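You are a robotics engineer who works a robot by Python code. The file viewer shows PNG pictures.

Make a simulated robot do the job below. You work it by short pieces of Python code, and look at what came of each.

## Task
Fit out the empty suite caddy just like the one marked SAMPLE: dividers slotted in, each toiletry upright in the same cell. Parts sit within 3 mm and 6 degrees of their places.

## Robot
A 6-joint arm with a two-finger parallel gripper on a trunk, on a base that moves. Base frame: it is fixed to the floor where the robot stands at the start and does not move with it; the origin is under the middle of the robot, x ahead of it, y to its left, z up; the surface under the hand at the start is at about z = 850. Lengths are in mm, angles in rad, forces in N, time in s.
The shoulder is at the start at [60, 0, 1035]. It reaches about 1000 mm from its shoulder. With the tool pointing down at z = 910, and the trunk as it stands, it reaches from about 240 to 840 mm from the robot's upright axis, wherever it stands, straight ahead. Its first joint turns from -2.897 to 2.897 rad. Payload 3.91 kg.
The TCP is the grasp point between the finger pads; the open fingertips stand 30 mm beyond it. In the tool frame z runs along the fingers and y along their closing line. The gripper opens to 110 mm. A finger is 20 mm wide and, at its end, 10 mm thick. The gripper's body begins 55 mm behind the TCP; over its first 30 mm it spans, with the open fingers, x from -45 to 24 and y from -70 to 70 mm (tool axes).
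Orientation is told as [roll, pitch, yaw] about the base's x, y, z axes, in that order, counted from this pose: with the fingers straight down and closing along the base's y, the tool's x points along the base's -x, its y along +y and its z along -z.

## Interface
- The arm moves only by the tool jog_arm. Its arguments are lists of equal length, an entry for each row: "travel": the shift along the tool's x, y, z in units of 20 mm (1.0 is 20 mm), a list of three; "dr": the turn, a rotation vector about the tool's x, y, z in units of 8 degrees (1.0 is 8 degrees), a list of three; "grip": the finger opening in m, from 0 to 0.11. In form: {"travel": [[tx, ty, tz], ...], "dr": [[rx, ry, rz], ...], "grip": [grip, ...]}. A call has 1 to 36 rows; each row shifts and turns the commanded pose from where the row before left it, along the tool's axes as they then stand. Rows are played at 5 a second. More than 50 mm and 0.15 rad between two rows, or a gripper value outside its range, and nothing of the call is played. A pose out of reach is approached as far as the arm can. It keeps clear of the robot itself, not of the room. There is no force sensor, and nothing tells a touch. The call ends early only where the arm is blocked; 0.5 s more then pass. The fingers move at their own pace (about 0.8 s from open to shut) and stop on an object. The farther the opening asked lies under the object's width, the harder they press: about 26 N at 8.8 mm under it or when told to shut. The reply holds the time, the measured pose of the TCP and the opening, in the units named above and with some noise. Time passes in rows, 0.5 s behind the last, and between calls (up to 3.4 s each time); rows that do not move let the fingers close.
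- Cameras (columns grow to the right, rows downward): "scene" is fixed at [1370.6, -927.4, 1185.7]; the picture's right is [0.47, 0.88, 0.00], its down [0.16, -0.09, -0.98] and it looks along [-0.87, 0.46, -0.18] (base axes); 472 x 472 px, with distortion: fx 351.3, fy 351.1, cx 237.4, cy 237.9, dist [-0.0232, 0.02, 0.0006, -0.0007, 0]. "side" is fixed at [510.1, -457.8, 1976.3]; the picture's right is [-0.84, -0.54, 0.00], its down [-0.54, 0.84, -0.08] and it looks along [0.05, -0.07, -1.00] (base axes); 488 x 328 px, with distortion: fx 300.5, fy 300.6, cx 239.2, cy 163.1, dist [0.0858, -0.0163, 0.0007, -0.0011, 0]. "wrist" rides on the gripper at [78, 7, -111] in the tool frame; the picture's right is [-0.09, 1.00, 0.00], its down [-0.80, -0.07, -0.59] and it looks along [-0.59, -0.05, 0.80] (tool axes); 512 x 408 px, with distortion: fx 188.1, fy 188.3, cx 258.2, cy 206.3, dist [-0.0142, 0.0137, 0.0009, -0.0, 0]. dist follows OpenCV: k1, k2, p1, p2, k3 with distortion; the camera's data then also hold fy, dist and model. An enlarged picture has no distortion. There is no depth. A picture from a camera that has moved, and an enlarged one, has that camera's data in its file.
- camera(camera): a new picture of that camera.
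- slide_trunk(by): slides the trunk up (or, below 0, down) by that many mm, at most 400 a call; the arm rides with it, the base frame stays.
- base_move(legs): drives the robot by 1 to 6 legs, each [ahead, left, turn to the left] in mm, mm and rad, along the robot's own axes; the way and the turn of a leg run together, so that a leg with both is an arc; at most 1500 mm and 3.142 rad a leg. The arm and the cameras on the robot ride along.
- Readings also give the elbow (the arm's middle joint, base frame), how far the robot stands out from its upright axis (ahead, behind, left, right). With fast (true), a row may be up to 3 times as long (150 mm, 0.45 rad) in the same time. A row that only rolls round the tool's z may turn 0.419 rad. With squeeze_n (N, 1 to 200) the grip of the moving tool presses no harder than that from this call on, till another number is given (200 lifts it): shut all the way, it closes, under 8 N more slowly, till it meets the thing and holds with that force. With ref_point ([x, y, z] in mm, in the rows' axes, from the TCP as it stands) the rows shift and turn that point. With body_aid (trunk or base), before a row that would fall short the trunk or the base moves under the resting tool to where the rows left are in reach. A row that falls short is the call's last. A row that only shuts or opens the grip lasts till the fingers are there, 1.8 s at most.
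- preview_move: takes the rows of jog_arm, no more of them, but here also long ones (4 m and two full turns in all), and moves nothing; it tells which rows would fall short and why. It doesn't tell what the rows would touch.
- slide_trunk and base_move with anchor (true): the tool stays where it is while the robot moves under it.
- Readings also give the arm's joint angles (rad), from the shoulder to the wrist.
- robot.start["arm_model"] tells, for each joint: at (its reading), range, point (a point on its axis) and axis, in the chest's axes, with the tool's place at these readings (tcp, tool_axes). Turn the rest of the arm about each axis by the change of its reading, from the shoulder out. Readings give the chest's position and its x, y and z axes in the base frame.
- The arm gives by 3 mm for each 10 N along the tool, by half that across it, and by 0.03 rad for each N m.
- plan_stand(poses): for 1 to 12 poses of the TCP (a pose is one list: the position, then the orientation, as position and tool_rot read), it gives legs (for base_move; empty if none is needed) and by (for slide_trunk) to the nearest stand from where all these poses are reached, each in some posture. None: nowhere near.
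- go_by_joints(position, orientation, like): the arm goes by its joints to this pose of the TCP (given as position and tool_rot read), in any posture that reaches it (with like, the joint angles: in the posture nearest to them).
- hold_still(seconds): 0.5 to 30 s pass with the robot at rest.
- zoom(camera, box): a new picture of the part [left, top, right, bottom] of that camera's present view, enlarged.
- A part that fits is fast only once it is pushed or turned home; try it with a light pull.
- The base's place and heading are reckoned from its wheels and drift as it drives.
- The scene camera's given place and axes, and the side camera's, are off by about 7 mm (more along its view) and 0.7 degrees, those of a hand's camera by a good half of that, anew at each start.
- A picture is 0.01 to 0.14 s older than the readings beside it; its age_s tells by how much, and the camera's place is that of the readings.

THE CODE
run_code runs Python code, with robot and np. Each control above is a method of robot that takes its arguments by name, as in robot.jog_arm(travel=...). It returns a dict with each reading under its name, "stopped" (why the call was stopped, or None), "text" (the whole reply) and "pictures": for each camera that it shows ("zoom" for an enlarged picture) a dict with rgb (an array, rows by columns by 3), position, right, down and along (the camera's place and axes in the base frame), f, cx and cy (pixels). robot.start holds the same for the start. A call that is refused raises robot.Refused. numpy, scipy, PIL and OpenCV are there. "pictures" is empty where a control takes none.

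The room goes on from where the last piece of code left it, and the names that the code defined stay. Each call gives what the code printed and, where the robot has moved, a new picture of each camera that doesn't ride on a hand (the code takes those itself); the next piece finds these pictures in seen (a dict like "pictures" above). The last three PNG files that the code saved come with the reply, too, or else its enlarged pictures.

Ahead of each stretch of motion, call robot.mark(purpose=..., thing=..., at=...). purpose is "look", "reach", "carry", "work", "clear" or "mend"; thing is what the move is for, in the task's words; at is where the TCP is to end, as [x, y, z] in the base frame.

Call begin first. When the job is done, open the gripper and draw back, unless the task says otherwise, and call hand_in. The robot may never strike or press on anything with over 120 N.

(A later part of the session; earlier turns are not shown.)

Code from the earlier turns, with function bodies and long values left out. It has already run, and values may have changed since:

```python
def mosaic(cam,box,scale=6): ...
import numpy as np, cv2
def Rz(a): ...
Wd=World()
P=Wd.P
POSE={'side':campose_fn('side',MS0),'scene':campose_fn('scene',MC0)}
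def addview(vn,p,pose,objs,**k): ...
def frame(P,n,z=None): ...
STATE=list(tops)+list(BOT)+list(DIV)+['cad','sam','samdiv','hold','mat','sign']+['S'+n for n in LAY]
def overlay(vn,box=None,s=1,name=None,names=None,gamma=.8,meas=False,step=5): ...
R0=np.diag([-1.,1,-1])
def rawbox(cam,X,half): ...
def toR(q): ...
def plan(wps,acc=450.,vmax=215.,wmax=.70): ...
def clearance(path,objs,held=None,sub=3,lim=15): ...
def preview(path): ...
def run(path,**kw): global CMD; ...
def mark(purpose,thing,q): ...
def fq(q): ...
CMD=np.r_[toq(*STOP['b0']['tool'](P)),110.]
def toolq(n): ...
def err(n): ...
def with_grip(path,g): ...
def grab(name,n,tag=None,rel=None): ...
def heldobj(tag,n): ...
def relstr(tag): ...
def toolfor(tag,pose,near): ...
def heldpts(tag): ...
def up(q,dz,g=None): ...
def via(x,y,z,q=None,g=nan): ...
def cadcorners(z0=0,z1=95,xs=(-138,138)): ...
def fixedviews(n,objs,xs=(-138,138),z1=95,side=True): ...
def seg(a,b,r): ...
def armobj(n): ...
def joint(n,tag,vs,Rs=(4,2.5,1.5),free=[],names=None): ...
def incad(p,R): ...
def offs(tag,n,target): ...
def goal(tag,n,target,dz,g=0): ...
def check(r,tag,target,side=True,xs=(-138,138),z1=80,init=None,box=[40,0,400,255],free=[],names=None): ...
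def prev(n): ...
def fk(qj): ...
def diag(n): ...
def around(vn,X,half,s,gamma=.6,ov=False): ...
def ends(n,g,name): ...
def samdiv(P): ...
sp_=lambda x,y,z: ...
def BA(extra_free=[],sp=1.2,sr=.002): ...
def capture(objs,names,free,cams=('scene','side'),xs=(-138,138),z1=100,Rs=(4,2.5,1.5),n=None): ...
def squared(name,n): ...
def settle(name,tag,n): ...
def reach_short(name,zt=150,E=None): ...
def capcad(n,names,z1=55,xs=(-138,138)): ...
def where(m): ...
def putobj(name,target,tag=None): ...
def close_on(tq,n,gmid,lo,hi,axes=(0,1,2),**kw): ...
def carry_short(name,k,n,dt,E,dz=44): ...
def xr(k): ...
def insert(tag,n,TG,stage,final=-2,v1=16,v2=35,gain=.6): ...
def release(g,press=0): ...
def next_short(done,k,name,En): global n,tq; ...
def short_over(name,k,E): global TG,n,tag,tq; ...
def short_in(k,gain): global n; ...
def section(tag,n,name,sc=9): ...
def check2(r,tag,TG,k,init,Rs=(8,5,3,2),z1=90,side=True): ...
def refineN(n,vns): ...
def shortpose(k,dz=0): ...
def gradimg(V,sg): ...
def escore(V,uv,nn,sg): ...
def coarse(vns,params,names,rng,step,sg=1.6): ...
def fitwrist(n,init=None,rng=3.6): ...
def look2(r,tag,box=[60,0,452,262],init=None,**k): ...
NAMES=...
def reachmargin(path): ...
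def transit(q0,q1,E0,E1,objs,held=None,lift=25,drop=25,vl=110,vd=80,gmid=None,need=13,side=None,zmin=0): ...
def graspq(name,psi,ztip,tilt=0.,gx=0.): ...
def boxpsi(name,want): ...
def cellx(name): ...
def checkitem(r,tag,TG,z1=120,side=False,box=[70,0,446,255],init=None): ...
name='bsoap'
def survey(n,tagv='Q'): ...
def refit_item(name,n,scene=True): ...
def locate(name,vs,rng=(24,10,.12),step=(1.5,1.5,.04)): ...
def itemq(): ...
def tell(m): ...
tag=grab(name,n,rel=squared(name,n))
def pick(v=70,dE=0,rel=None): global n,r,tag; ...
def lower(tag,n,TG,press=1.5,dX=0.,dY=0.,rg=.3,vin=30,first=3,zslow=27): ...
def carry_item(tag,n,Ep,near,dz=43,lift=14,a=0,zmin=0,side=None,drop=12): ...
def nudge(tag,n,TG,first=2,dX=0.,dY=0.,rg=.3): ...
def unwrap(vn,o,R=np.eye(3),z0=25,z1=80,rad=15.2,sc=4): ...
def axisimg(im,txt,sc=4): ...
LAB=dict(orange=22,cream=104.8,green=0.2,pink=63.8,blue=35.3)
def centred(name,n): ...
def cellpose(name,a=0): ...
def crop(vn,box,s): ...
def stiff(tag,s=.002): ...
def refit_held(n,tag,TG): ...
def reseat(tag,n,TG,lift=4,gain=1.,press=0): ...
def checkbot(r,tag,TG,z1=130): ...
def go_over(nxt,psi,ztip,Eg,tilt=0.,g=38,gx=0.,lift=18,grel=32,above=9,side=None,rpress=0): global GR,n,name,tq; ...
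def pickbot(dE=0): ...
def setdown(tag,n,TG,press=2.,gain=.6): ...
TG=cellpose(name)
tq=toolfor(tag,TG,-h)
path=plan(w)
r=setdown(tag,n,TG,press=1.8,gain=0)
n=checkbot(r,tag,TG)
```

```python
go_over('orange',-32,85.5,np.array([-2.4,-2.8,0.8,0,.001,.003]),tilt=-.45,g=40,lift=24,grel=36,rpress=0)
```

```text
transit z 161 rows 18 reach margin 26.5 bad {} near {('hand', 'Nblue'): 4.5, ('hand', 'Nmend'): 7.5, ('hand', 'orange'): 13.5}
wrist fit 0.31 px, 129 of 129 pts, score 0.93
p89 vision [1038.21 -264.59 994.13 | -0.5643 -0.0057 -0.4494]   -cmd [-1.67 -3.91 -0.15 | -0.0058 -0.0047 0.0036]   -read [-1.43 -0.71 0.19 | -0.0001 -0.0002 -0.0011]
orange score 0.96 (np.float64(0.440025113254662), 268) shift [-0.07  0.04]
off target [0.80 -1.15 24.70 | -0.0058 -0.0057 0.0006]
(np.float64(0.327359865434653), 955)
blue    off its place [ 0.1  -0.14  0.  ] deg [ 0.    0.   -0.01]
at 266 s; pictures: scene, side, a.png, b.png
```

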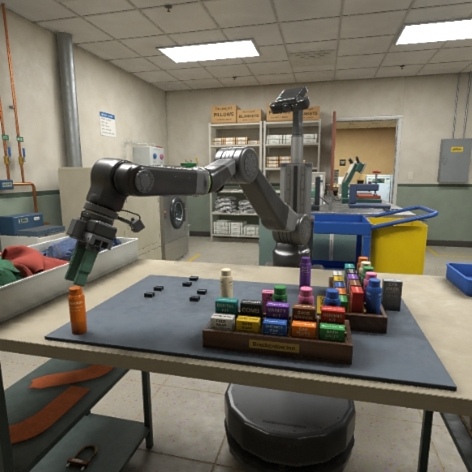

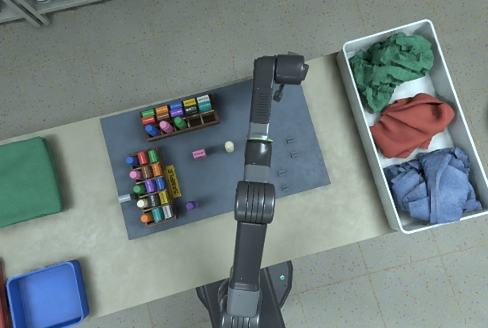

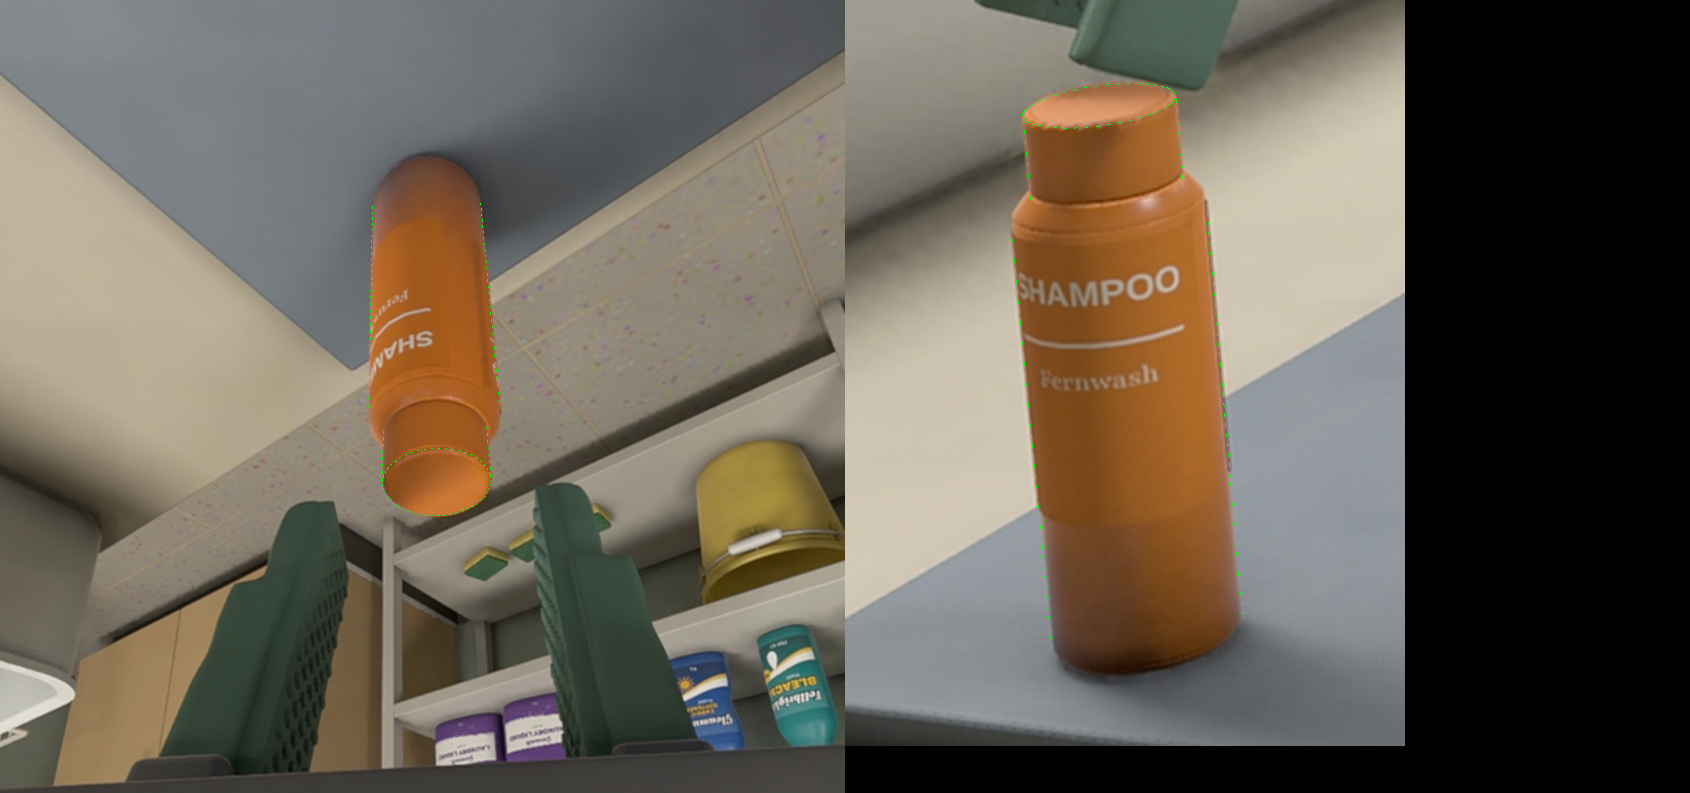

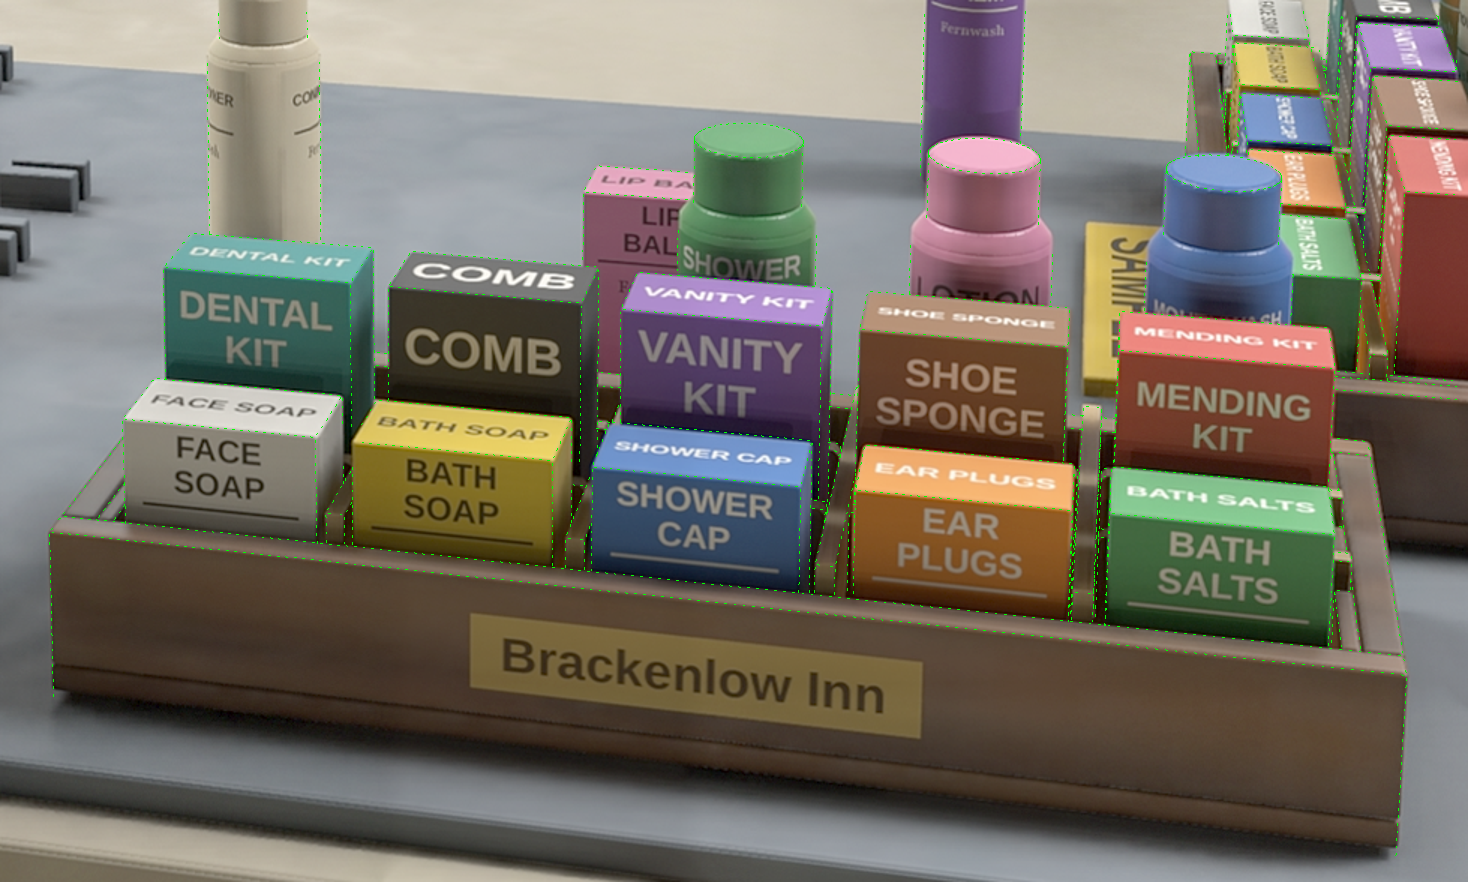

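```python
E=err(n)+np.array([-.2,1.0,1.3,0,0,0]); E[3:]*=.5; q2=np.r_[tq-E,CMD[6]]
path=plan([(CMD,0,0),(q2,0,70)]); print(clearance(path+np.r_[E,0],STATE))
r=run(with_grip(path,0)); print('grip',r['gripper_width'])
n,_=look2(r,None); overlay('W'+n,[250,150,900,760],1.3,name='a.png')
STATE.remove(name); tag=grab(name,n,rel=centred(name,n))
for a in 'xyz': Wd.par(tag+'.'+a,0,1.2)
stiff(tag,.004); print(relstr(tag))
Ep=np.array([-1.4,-3.0,1.5,0,.001,.001])
TG=cellpose(name); tq=toolfor(tag,TG,np.radians(-54)); qh=up(tq-Ep,44,0); print(fq(tq))
w=[(CMD,0,0),(up(CMD,16),10,90),(via(qh[0]-2,qh[1]-60,qh[2]+26,None,0),60,215),(up(qh,24),14,150),(qh,0,70)]
path=plan(w); print(len(path)-1,reachmargin(path),clearance(path+np.r_[Ep,0],STATE,heldpts(tag),lim=25)); print(preview(path))
```

```text
{('hand', 'orange'): (7.2, 3.0)}
grip 28.2
wrist fit 0.33 px, 131 of 140 pts, score 0.92
p90 vision [1038.40 -264.21 966.37 | -0.5615 -0.0058 -0.4484]   -cmd [-0.88 -3.68 -1.92 | -0.0059 -0.0082 0.0034]   -read [-0.73 0.11 0.14 | -0.0011 -0.0049 -0.0000]
in tool: t=[ 36.81   0.   103.74]  x-axis=[0.73, 0.5864, -0.3511] z-axis=[-0.4335, 0.0, -0.9012]
[962.75 50.68 974.37 | -0.9427 0.0000 -0.4484]
13 36.25437247087859 {('held', 'mat'): (4.4, 0.0), ('held', 'Ndental'): (7.4, 12.0), ('held', 'NL2'): (9.3, 13.0), ('held', 'Ns3'): (11.7, 13.0), ('held', 'cad'): (15.5, 13.0), ('held', 'Ncomb'): (21.6, 12.0)}
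every row is in reach
at 268 s; pictures: scene, side, a.png
```

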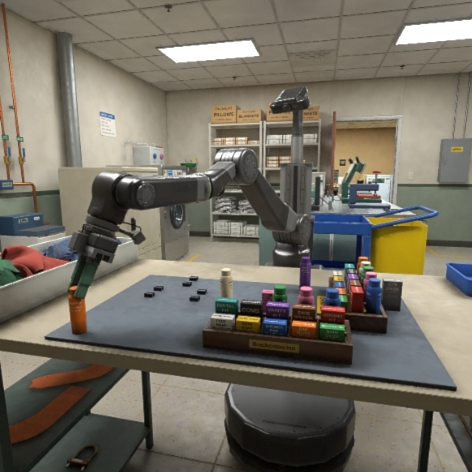

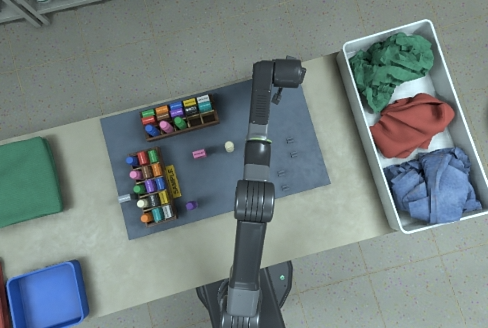

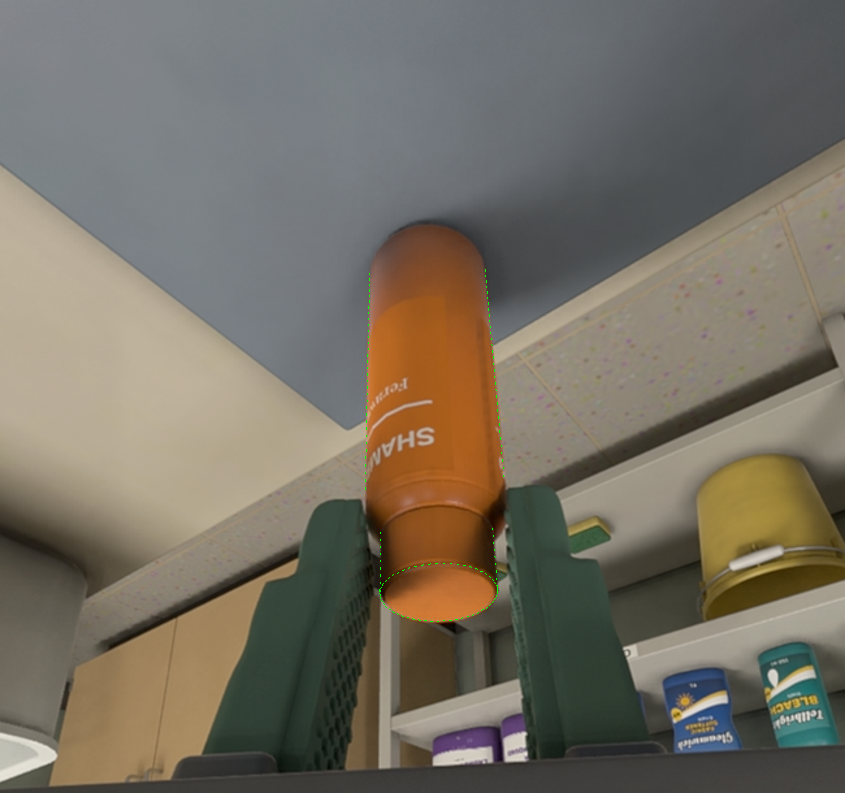

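```python
o,_=frame(P,'orange'); G=mosaic('scene',rawbox('scene',[o+[a,c,e] for a in(-25,25) for c in(-25,25) for e in(50,130)],3)); hk=heldobj(tag,n); addview('Z'+n,G,POSE['scene'],[hk])
overlay('Z'+n,s=2,name='a.png',gamma=.7)
q=toolq(n); Q=toR(q); print('tip centre z',(q[:3]+30*Q[:,2]-o).round(1),'low corner',(q[:3]+30*Q[:,2]+10*Q[:,0]-o).round(1))
```

```text
tip centre z [ 1.  -0.6 82.4] low corner [-6.6  4.2 78.1]
at 268 s; pictures: a.png
```

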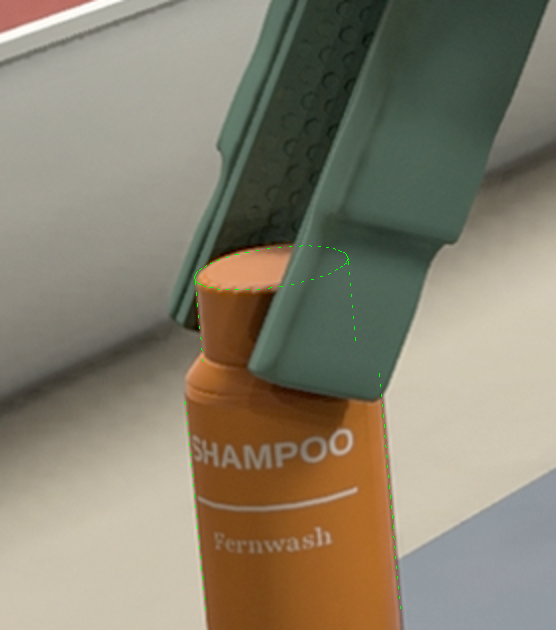

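```python
STATE.append('orange')
xh=(Rz(CMD[3])@R0)[:,0]
q2=CMD.copy(); q2[:3]+=np.array([0,0,5.3])-1.5*xh; q2[6]=35
mark('mend','shampoo',q2+np.r_[err(n),0])
c0=CMD.copy(); c0[6]=35
r=run(np.array([CMD,c0,(c0+q2)/2,q2])); print(r['gripper_width'])
n,_=look2(r,None); refit_item('orange',n)
o,_=frame(P,'orange'); q=toolq(n); Q=toR(q); print('tip centre',(q[:3]+30*Q[:,2]-o).round(1),'low corner',(q[:3]+30*Q[:,2]+10*Q[:,0]-o).round(1))
```

```text
35.4
wrist fit 0.27 px, 137 of 142 pts, score 0.93
p91 vision [1039.19 -263.94 971.41 | -0.5600 -0.0029 -0.4484]   -cmd [-1.37 -2.62 -2.18 | -0.0044 -0.0052 0.0034]   -read [0.62 -0.86 -0.85 | -0.0000 -0.0001 -0.0001]
orange score 0.95 (np.float64(0.44007326115544076), 242) shift [-0.03  0.01]
tip centre [ 1.8 -0.4 87.4] low corner [-5.8  4.4 83.1]
at 269 s; pictures: scene, side, a.png
```

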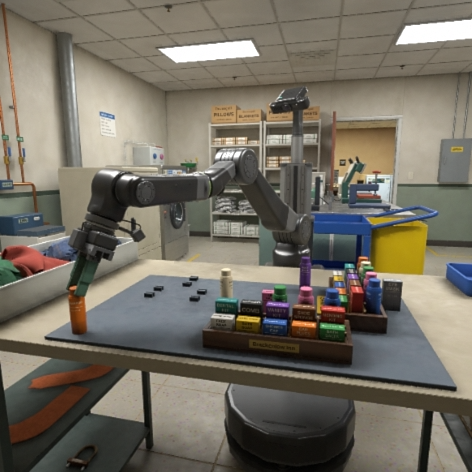

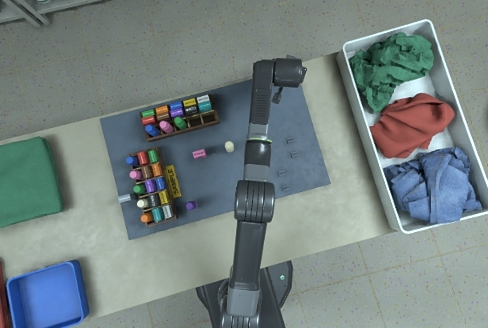

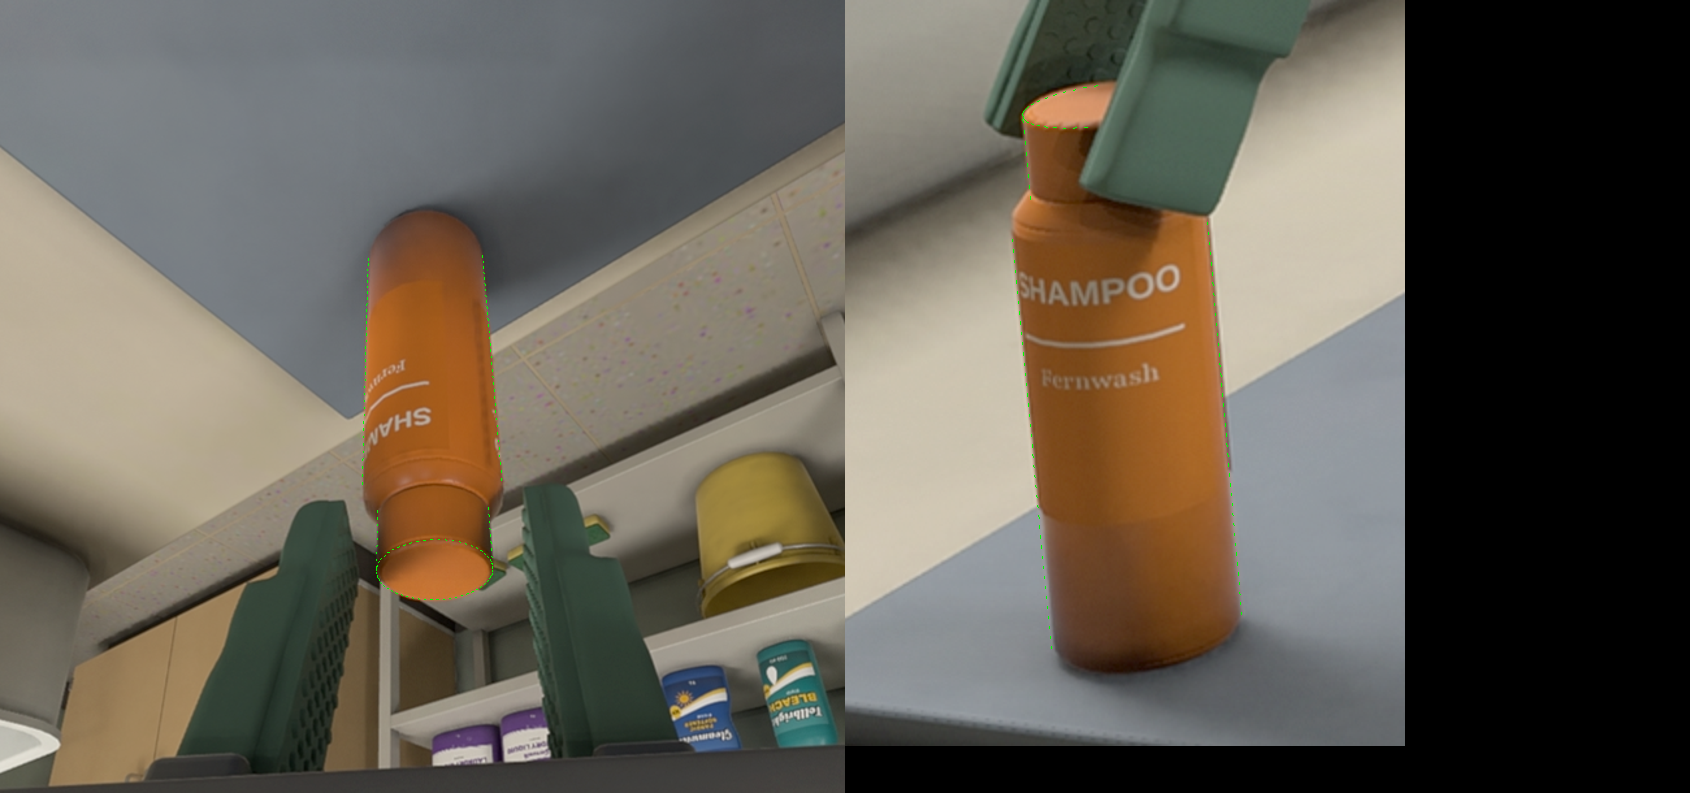

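```python
r=run(with_grip(np.array([CMD]),0)); print('grip',r['gripper_width'])
n,_=look2(r,None); overlay('W'+n,[250,150,900,760],1.3,name='a.png')
STATE.remove(name); tag=grab(name,n,rel=centred(name,n))
for a in 'xyz': Wd.par(tag+'.'+a,0,1.2)
stiff(tag,.004); print(relstr(tag))
Ep=np.array([-1.4,-3.0,1.0,0,.001,.001])
TG=cellpose(name); tq=toolfor(tag,TG,np.radians(-54)); qh=up(tq-Ep,45,0); print(fq(tq))
w=[(CMD,0,0),(up(CMD,18),10,80),(via(qh[0]-8,qh[1]-60,qh[2]+28,None,0),60,200),(up(qh,26),14,140),(qh,0,70)]
path=plan(w); print(len(path)-1,reachmargin(path),clearance(path+np.r_[Ep,0],STATE,heldpts(tag),lim=25)); print(preview(path))
```

```text
grip 22.9
wrist fit 0.27 px, 107 of 109 pts, score 0.94
p92 vision [1039.10 -264.57 971.22 | -0.5571 0.0024 -0.4447]   -cmd [-1.46 -3.25 -2.37 | -0.0015 0.0001 0.0071]   -read [1.48 -1.20 -0.53 | 0.0005 0.0024 0.0017]
in tool: t=[ 39.25   0.   107.91]  x-axis=[0.7299, 0.5885, -0.3478] z-axis=[-0.4302, 0.0, -0.9027]
[963.20 50.00 979.22 | -0.9401 -0.0000 -0.4447]
14 33.47580756644186 {('held', 'mat'): (4.3, 0.0), ('held', 'Ndental'): (7.4, 13.0), ('held', 'NL2'): (10.3, 14.0), ('held', 'Ns3'): (12.5, 14.0), ('held', 'cad'): (16.5, 14.0), ('held', 'Ncomb'): (21.6, 13.0)}
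every row is in reach
at 270 s; pictures: scene, side, a.png
```

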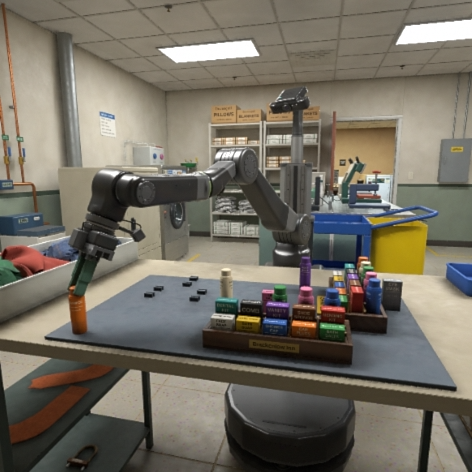

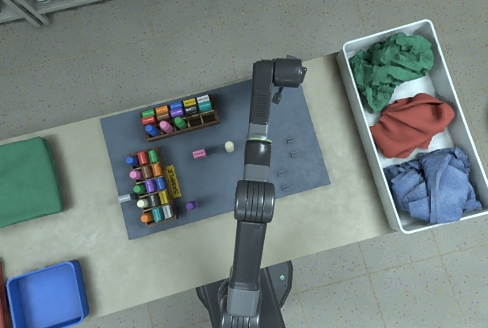

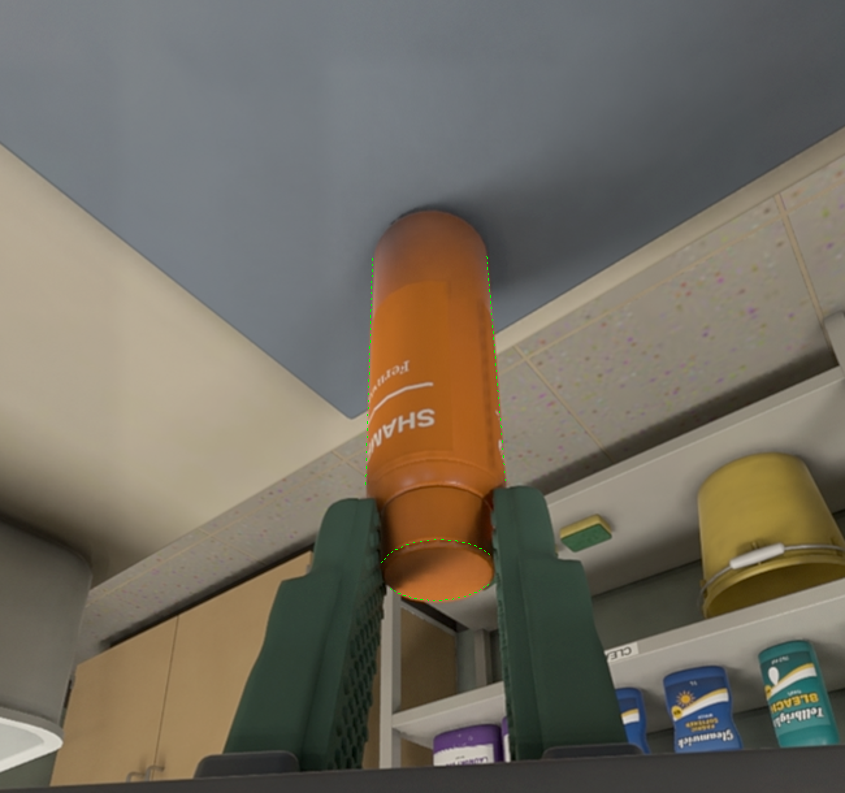

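```python
mark('carry',NAMES[name],tq); r=run(path); print(r['gripper_width']); n=checkbot(r,tag,TG,z1=165)
```

```text
22.8
wrist fit 0.51 px, 1128 of 1262 pts, score 0.86
p93 vision [963.92 50.09 1025.98 | -0.9435 0.0007 -0.4406]   -cmd [-0.68 -2.92 2.76 | -0.0033 0.0017 0.0050]   -read [-1.52 0.36 1.10 | 0.0010 0.0017 -0.0016]
joint (np.float64(0.4694879996823036), 1320) {'Wp93': (104, np.float64(0.27)), 'Cp93': (96, np.float64(0.27))}
p93 vision [963.92 50.09 1025.98 | -0.9434 0.0007 -0.4406]   -cmd [-0.68 -2.92 2.76 | -0.0033 0.0017 0.0051]   -read [-1.52 0.36 1.11 | 0.0010 0.0017 -0.0016]
in tool: t=[ 38.95   0.31 108.02]  x-axis=[0.7292, 0.5876, -0.3506] z-axis=[-0.4315, -0.0028, -0.9021]
off (caddy axes): dp [ 0.31 -0.79 46.75]  drot [0.0015, -0.0057, -0.0024]
vs nominal [ 0.31 -0.9  46.75]
at 273 s; pictures: scene, side, a.png
```

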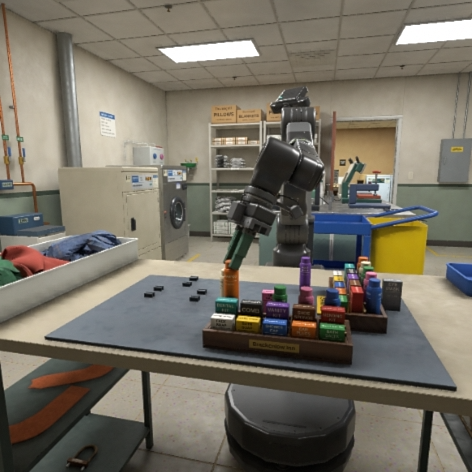

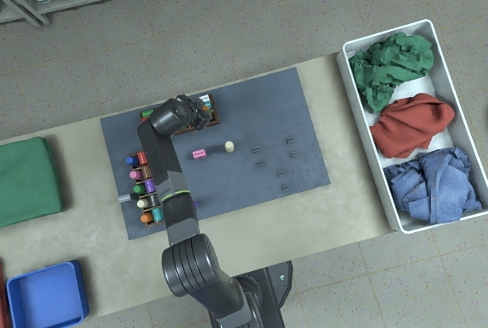

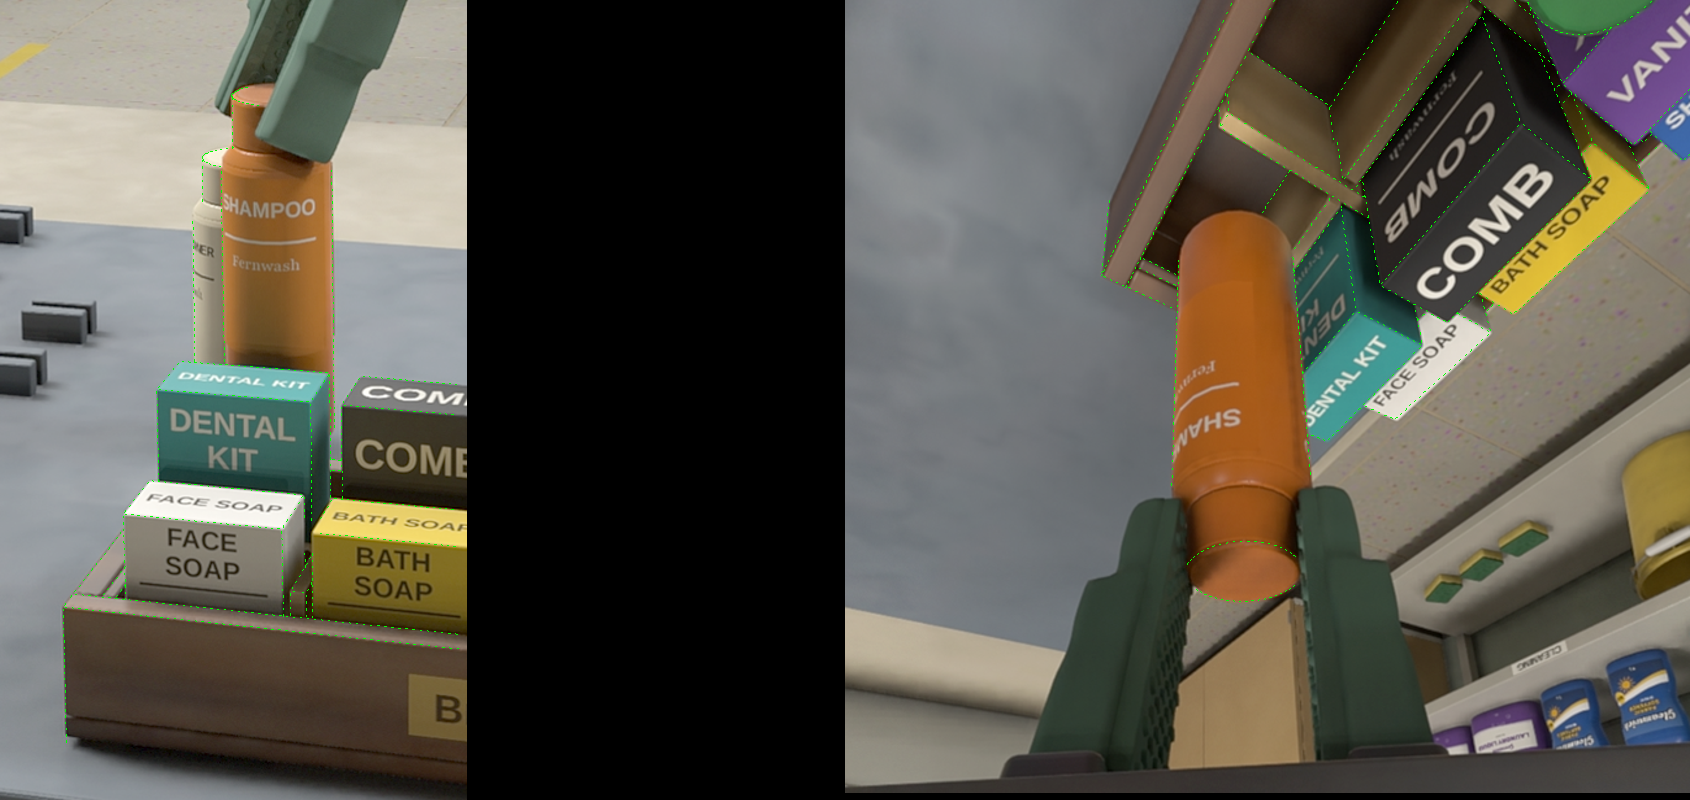

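```python
cl=clearance(np.array([np.r_[tq,36],up(np.r_[tq,36],20)]),STATE,lim=60); print(cl); assert min(v[0] for v in cl.values())>5
r=lower(tag,n,TG,press=-4,dX=-.4,dY=0,rg=.3,first=4); n=checkbot(r,tag,TG)
```

```text
{('hand', 'Ndental'): (9.9, 0.0), ('hand', 'Ncomb'): (11.3, 0.0), ('hand', 'Nface'): (45.5, 0.0), ('hand', 'Ns3'): (46.8, 0.0), ('hand', 'Nbsoap'): (46.9, 0.0), ('hand', 'NL2'): (47.0, 0.0), ('hand', 'cad'): (53.2, 0.0), ('hand', 'Ngreen'): (53.8, 0.0), ('hand', 'NL1'): (54.7, 0.0), ('hand', 'Nvanity'): (56.1, 0.0)}
correction [-0.45 -0.12 -4.02] [0.0009, 0.0007, -0.0017] here 46.7
wrist fit 0.56 px, 1018 of 1154 pts, score 0.83
p94 vision [962.36 49.76 980.89 | -0.9440 0.0006 -0.4396]   -cmd [-1.80 -3.13 0.44 | -0.0047 0.0010 0.0077]   -read [-0.12 1.16 -1.01 | 0.0005 0.0016 -0.0006]
joint (np.float64(0.506565460452908), 1161) {'Wp94': (91, np.float64(0.26)), 'Cp94': (54, np.float64(0.37))}
p94 vision [962.38 49.75 980.88 | -0.9440 0.0007 -0.4395]   -cmd [-1.77 -3.14 0.43 | -0.0047 0.0010 0.0079]   -read [-0.10 1.15 -1.02 | 0.0004 0.0016 -0.0004]
in tool: t=[ 39.46   0.2  107.65]  x-axis=[0.7278, 0.5882, -0.3525] z-axis=[-0.4354, -0.0008, -0.9002]
off (caddy axes): dp [0.52 1.28 1.75]  drot [0.0064, -0.009, -0.0037]
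vs nominal [0.52 1.17 1.75]
at 275 s; pictures: scene, side, a.png
```

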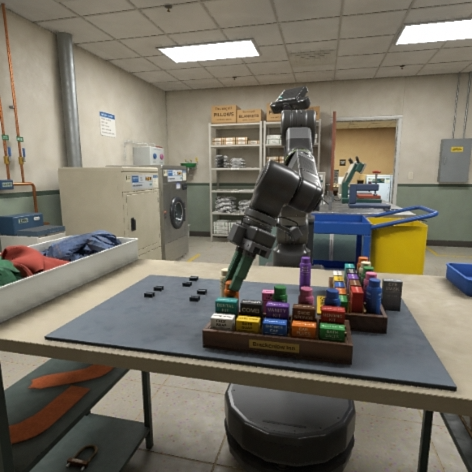

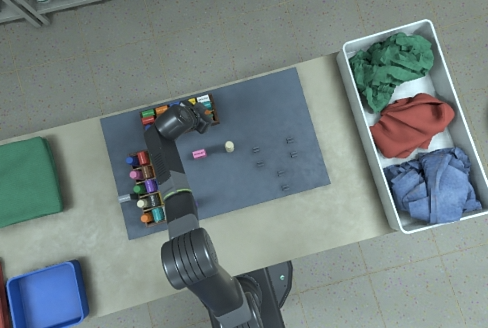

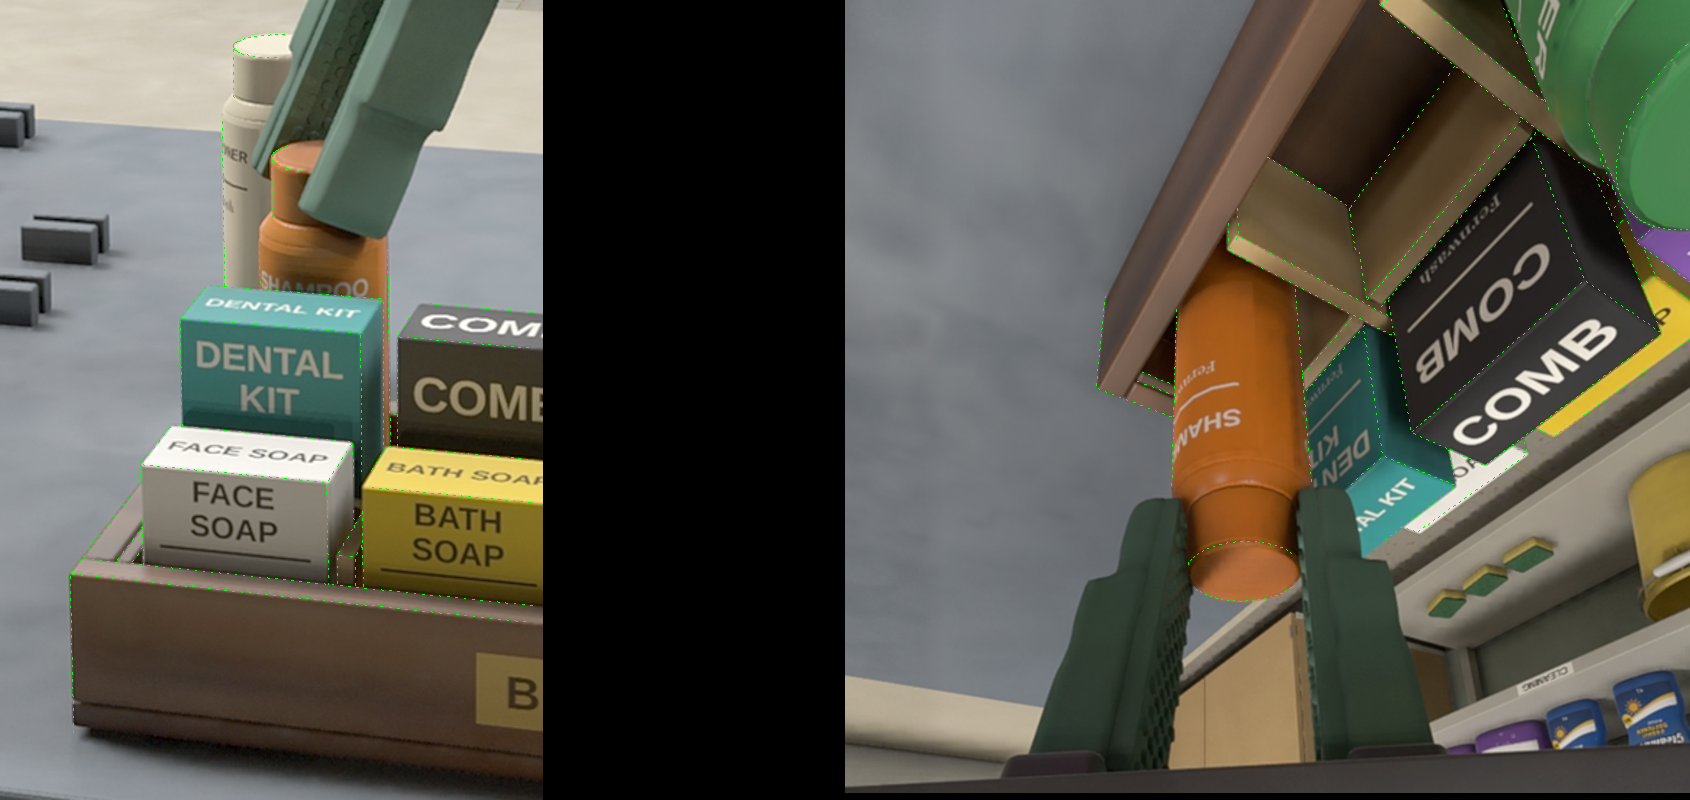

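```python
r=setdown(tag,n,TG,press=1.8,gain=.6); n=checkbot(r,tag,TG)
```

```text
shift [ 0.77 -0.31] down 3.6
wrist fit 0.55 px, 1004 of 1132 pts, score 0.82
p95 vision [962.53 49.34 979.27 | -0.9438 0.0003 -0.4418]   -cmd [-2.39 -3.23 2.37 | -0.0045 0.0007 0.0055]   -read [-0.69 -0.70 -0.22 | -0.0001 0.0003 0.0012]
joint (np.float64(0.4892389129167774), 1142) {'Wp95': (91, np.float64(0.28)), 'Cp95': (53, np.float64(0.45))}
p95 vision [962.50 49.35 979.28 | -0.9437 0.0002 -0.4421]   -cmd [-2.43 -3.22 2.37 | -0.0044 0.0005 0.0052]   -read [-0.72 -0.69 -0.22 | -0.0000 0.0002 0.0009]
in tool: t=[ 39.39   0.18 107.69]  x-axis=[0.728, 0.5882, -0.3522] z-axis=[-0.4349, -0.001, -0.9005]
off (caddy axes): dp [-0.16  0.91  0.17]  drot [0.0039, -0.0068, -0.0032]
vs nominal [-0.16  0.79  0.17]
at 276 s; pictures: scene, side, a.png
```

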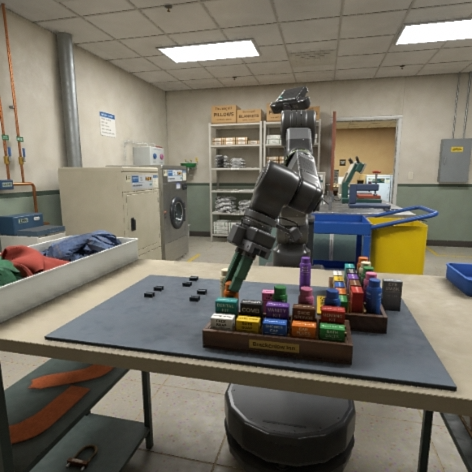

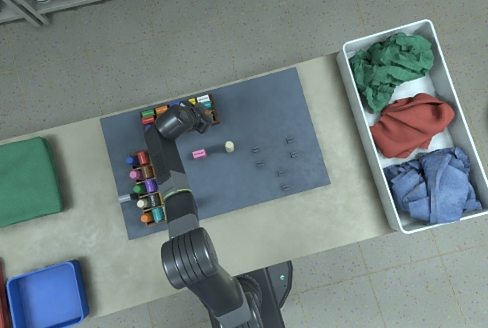

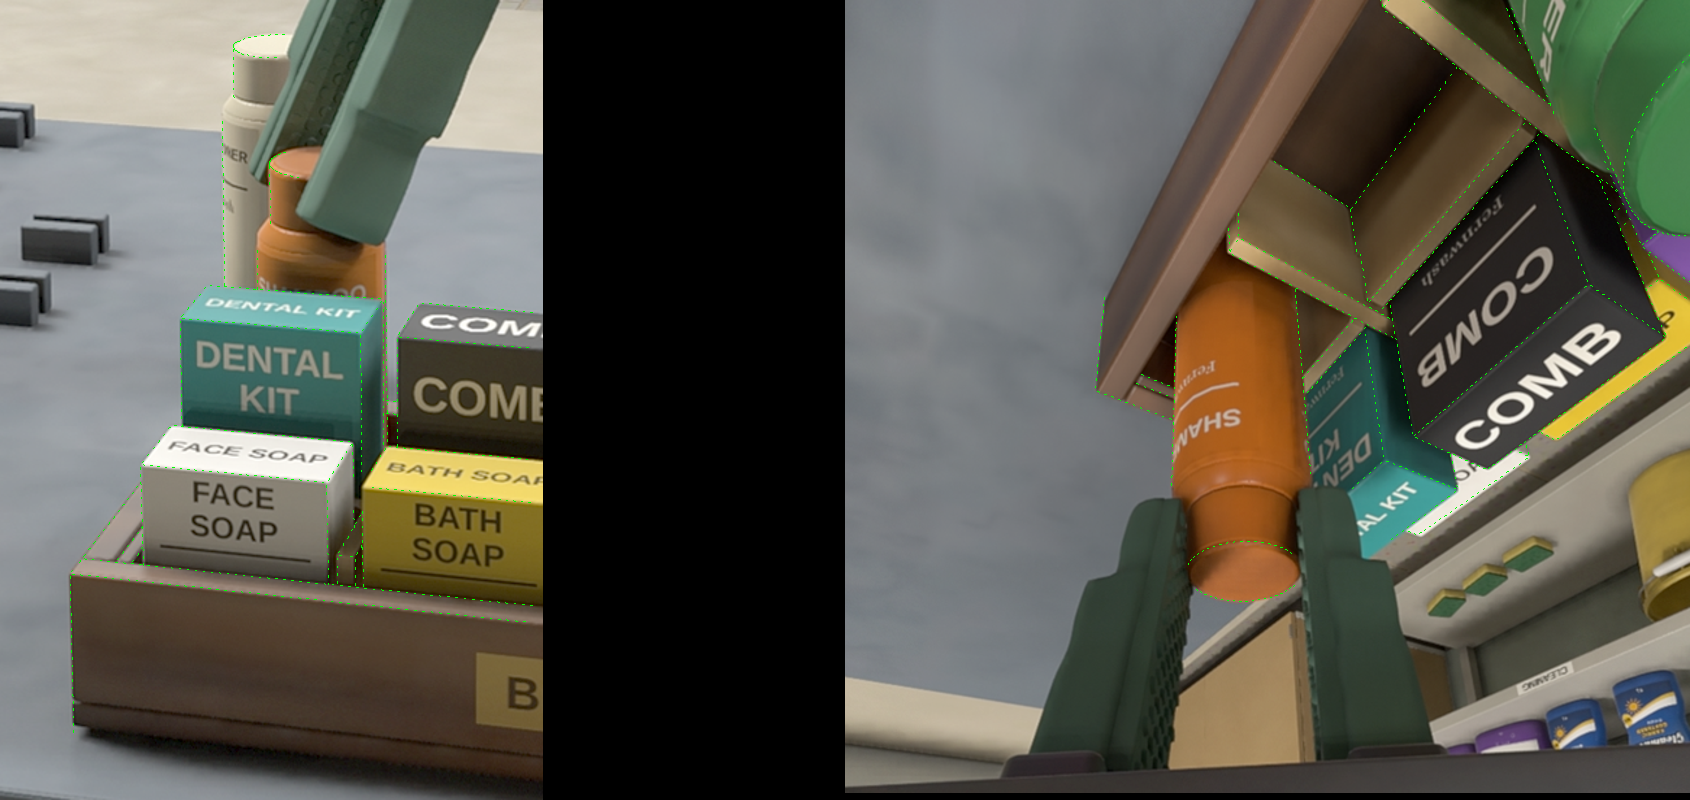

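```python
go_over('cream',LAB['cream']-180,85,np.array([-2.0,-3.0,1.2,0,.001,.002]),tilt=0,g=40,lift=22,grel=36,rpress=0)
```

```text
transit z 160 rows 10 reach margin 138.6 bad {} near {('hand', 'Norange'): 5.4, ('hand', 'Ndental'): 9.7, ('hand', 'Ncomb'): 11.7, ('hand', 'cream'): 12.2}
wrist fit 0.49 px, 961 of 1034 pts, score 0.90
p96 vision [844.11 -6.97 992.56 | -1.3081 -0.0009 0.0014]   -cmd [-2.36 -4.63 0.04 | 0.0044 0.0001 0.0034]   -read [-0.48 0.85 -0.77 | 0.0011 -0.0020 -0.0009]
cream score 0.92 (np.float64(0.4473462850233422), 145) shift [-0.07 -0.25]
off target [-0.29 -1.38 20.64 | 0.0044 -0.0009 0.0014]
(np.float64(0.30181647032595166), 836)
orange  off its place [-0.25  0.59  0.  ] deg [ 0.    0.   -0.19]
at 279 s; pictures: scene, side, a.png, b.png
```

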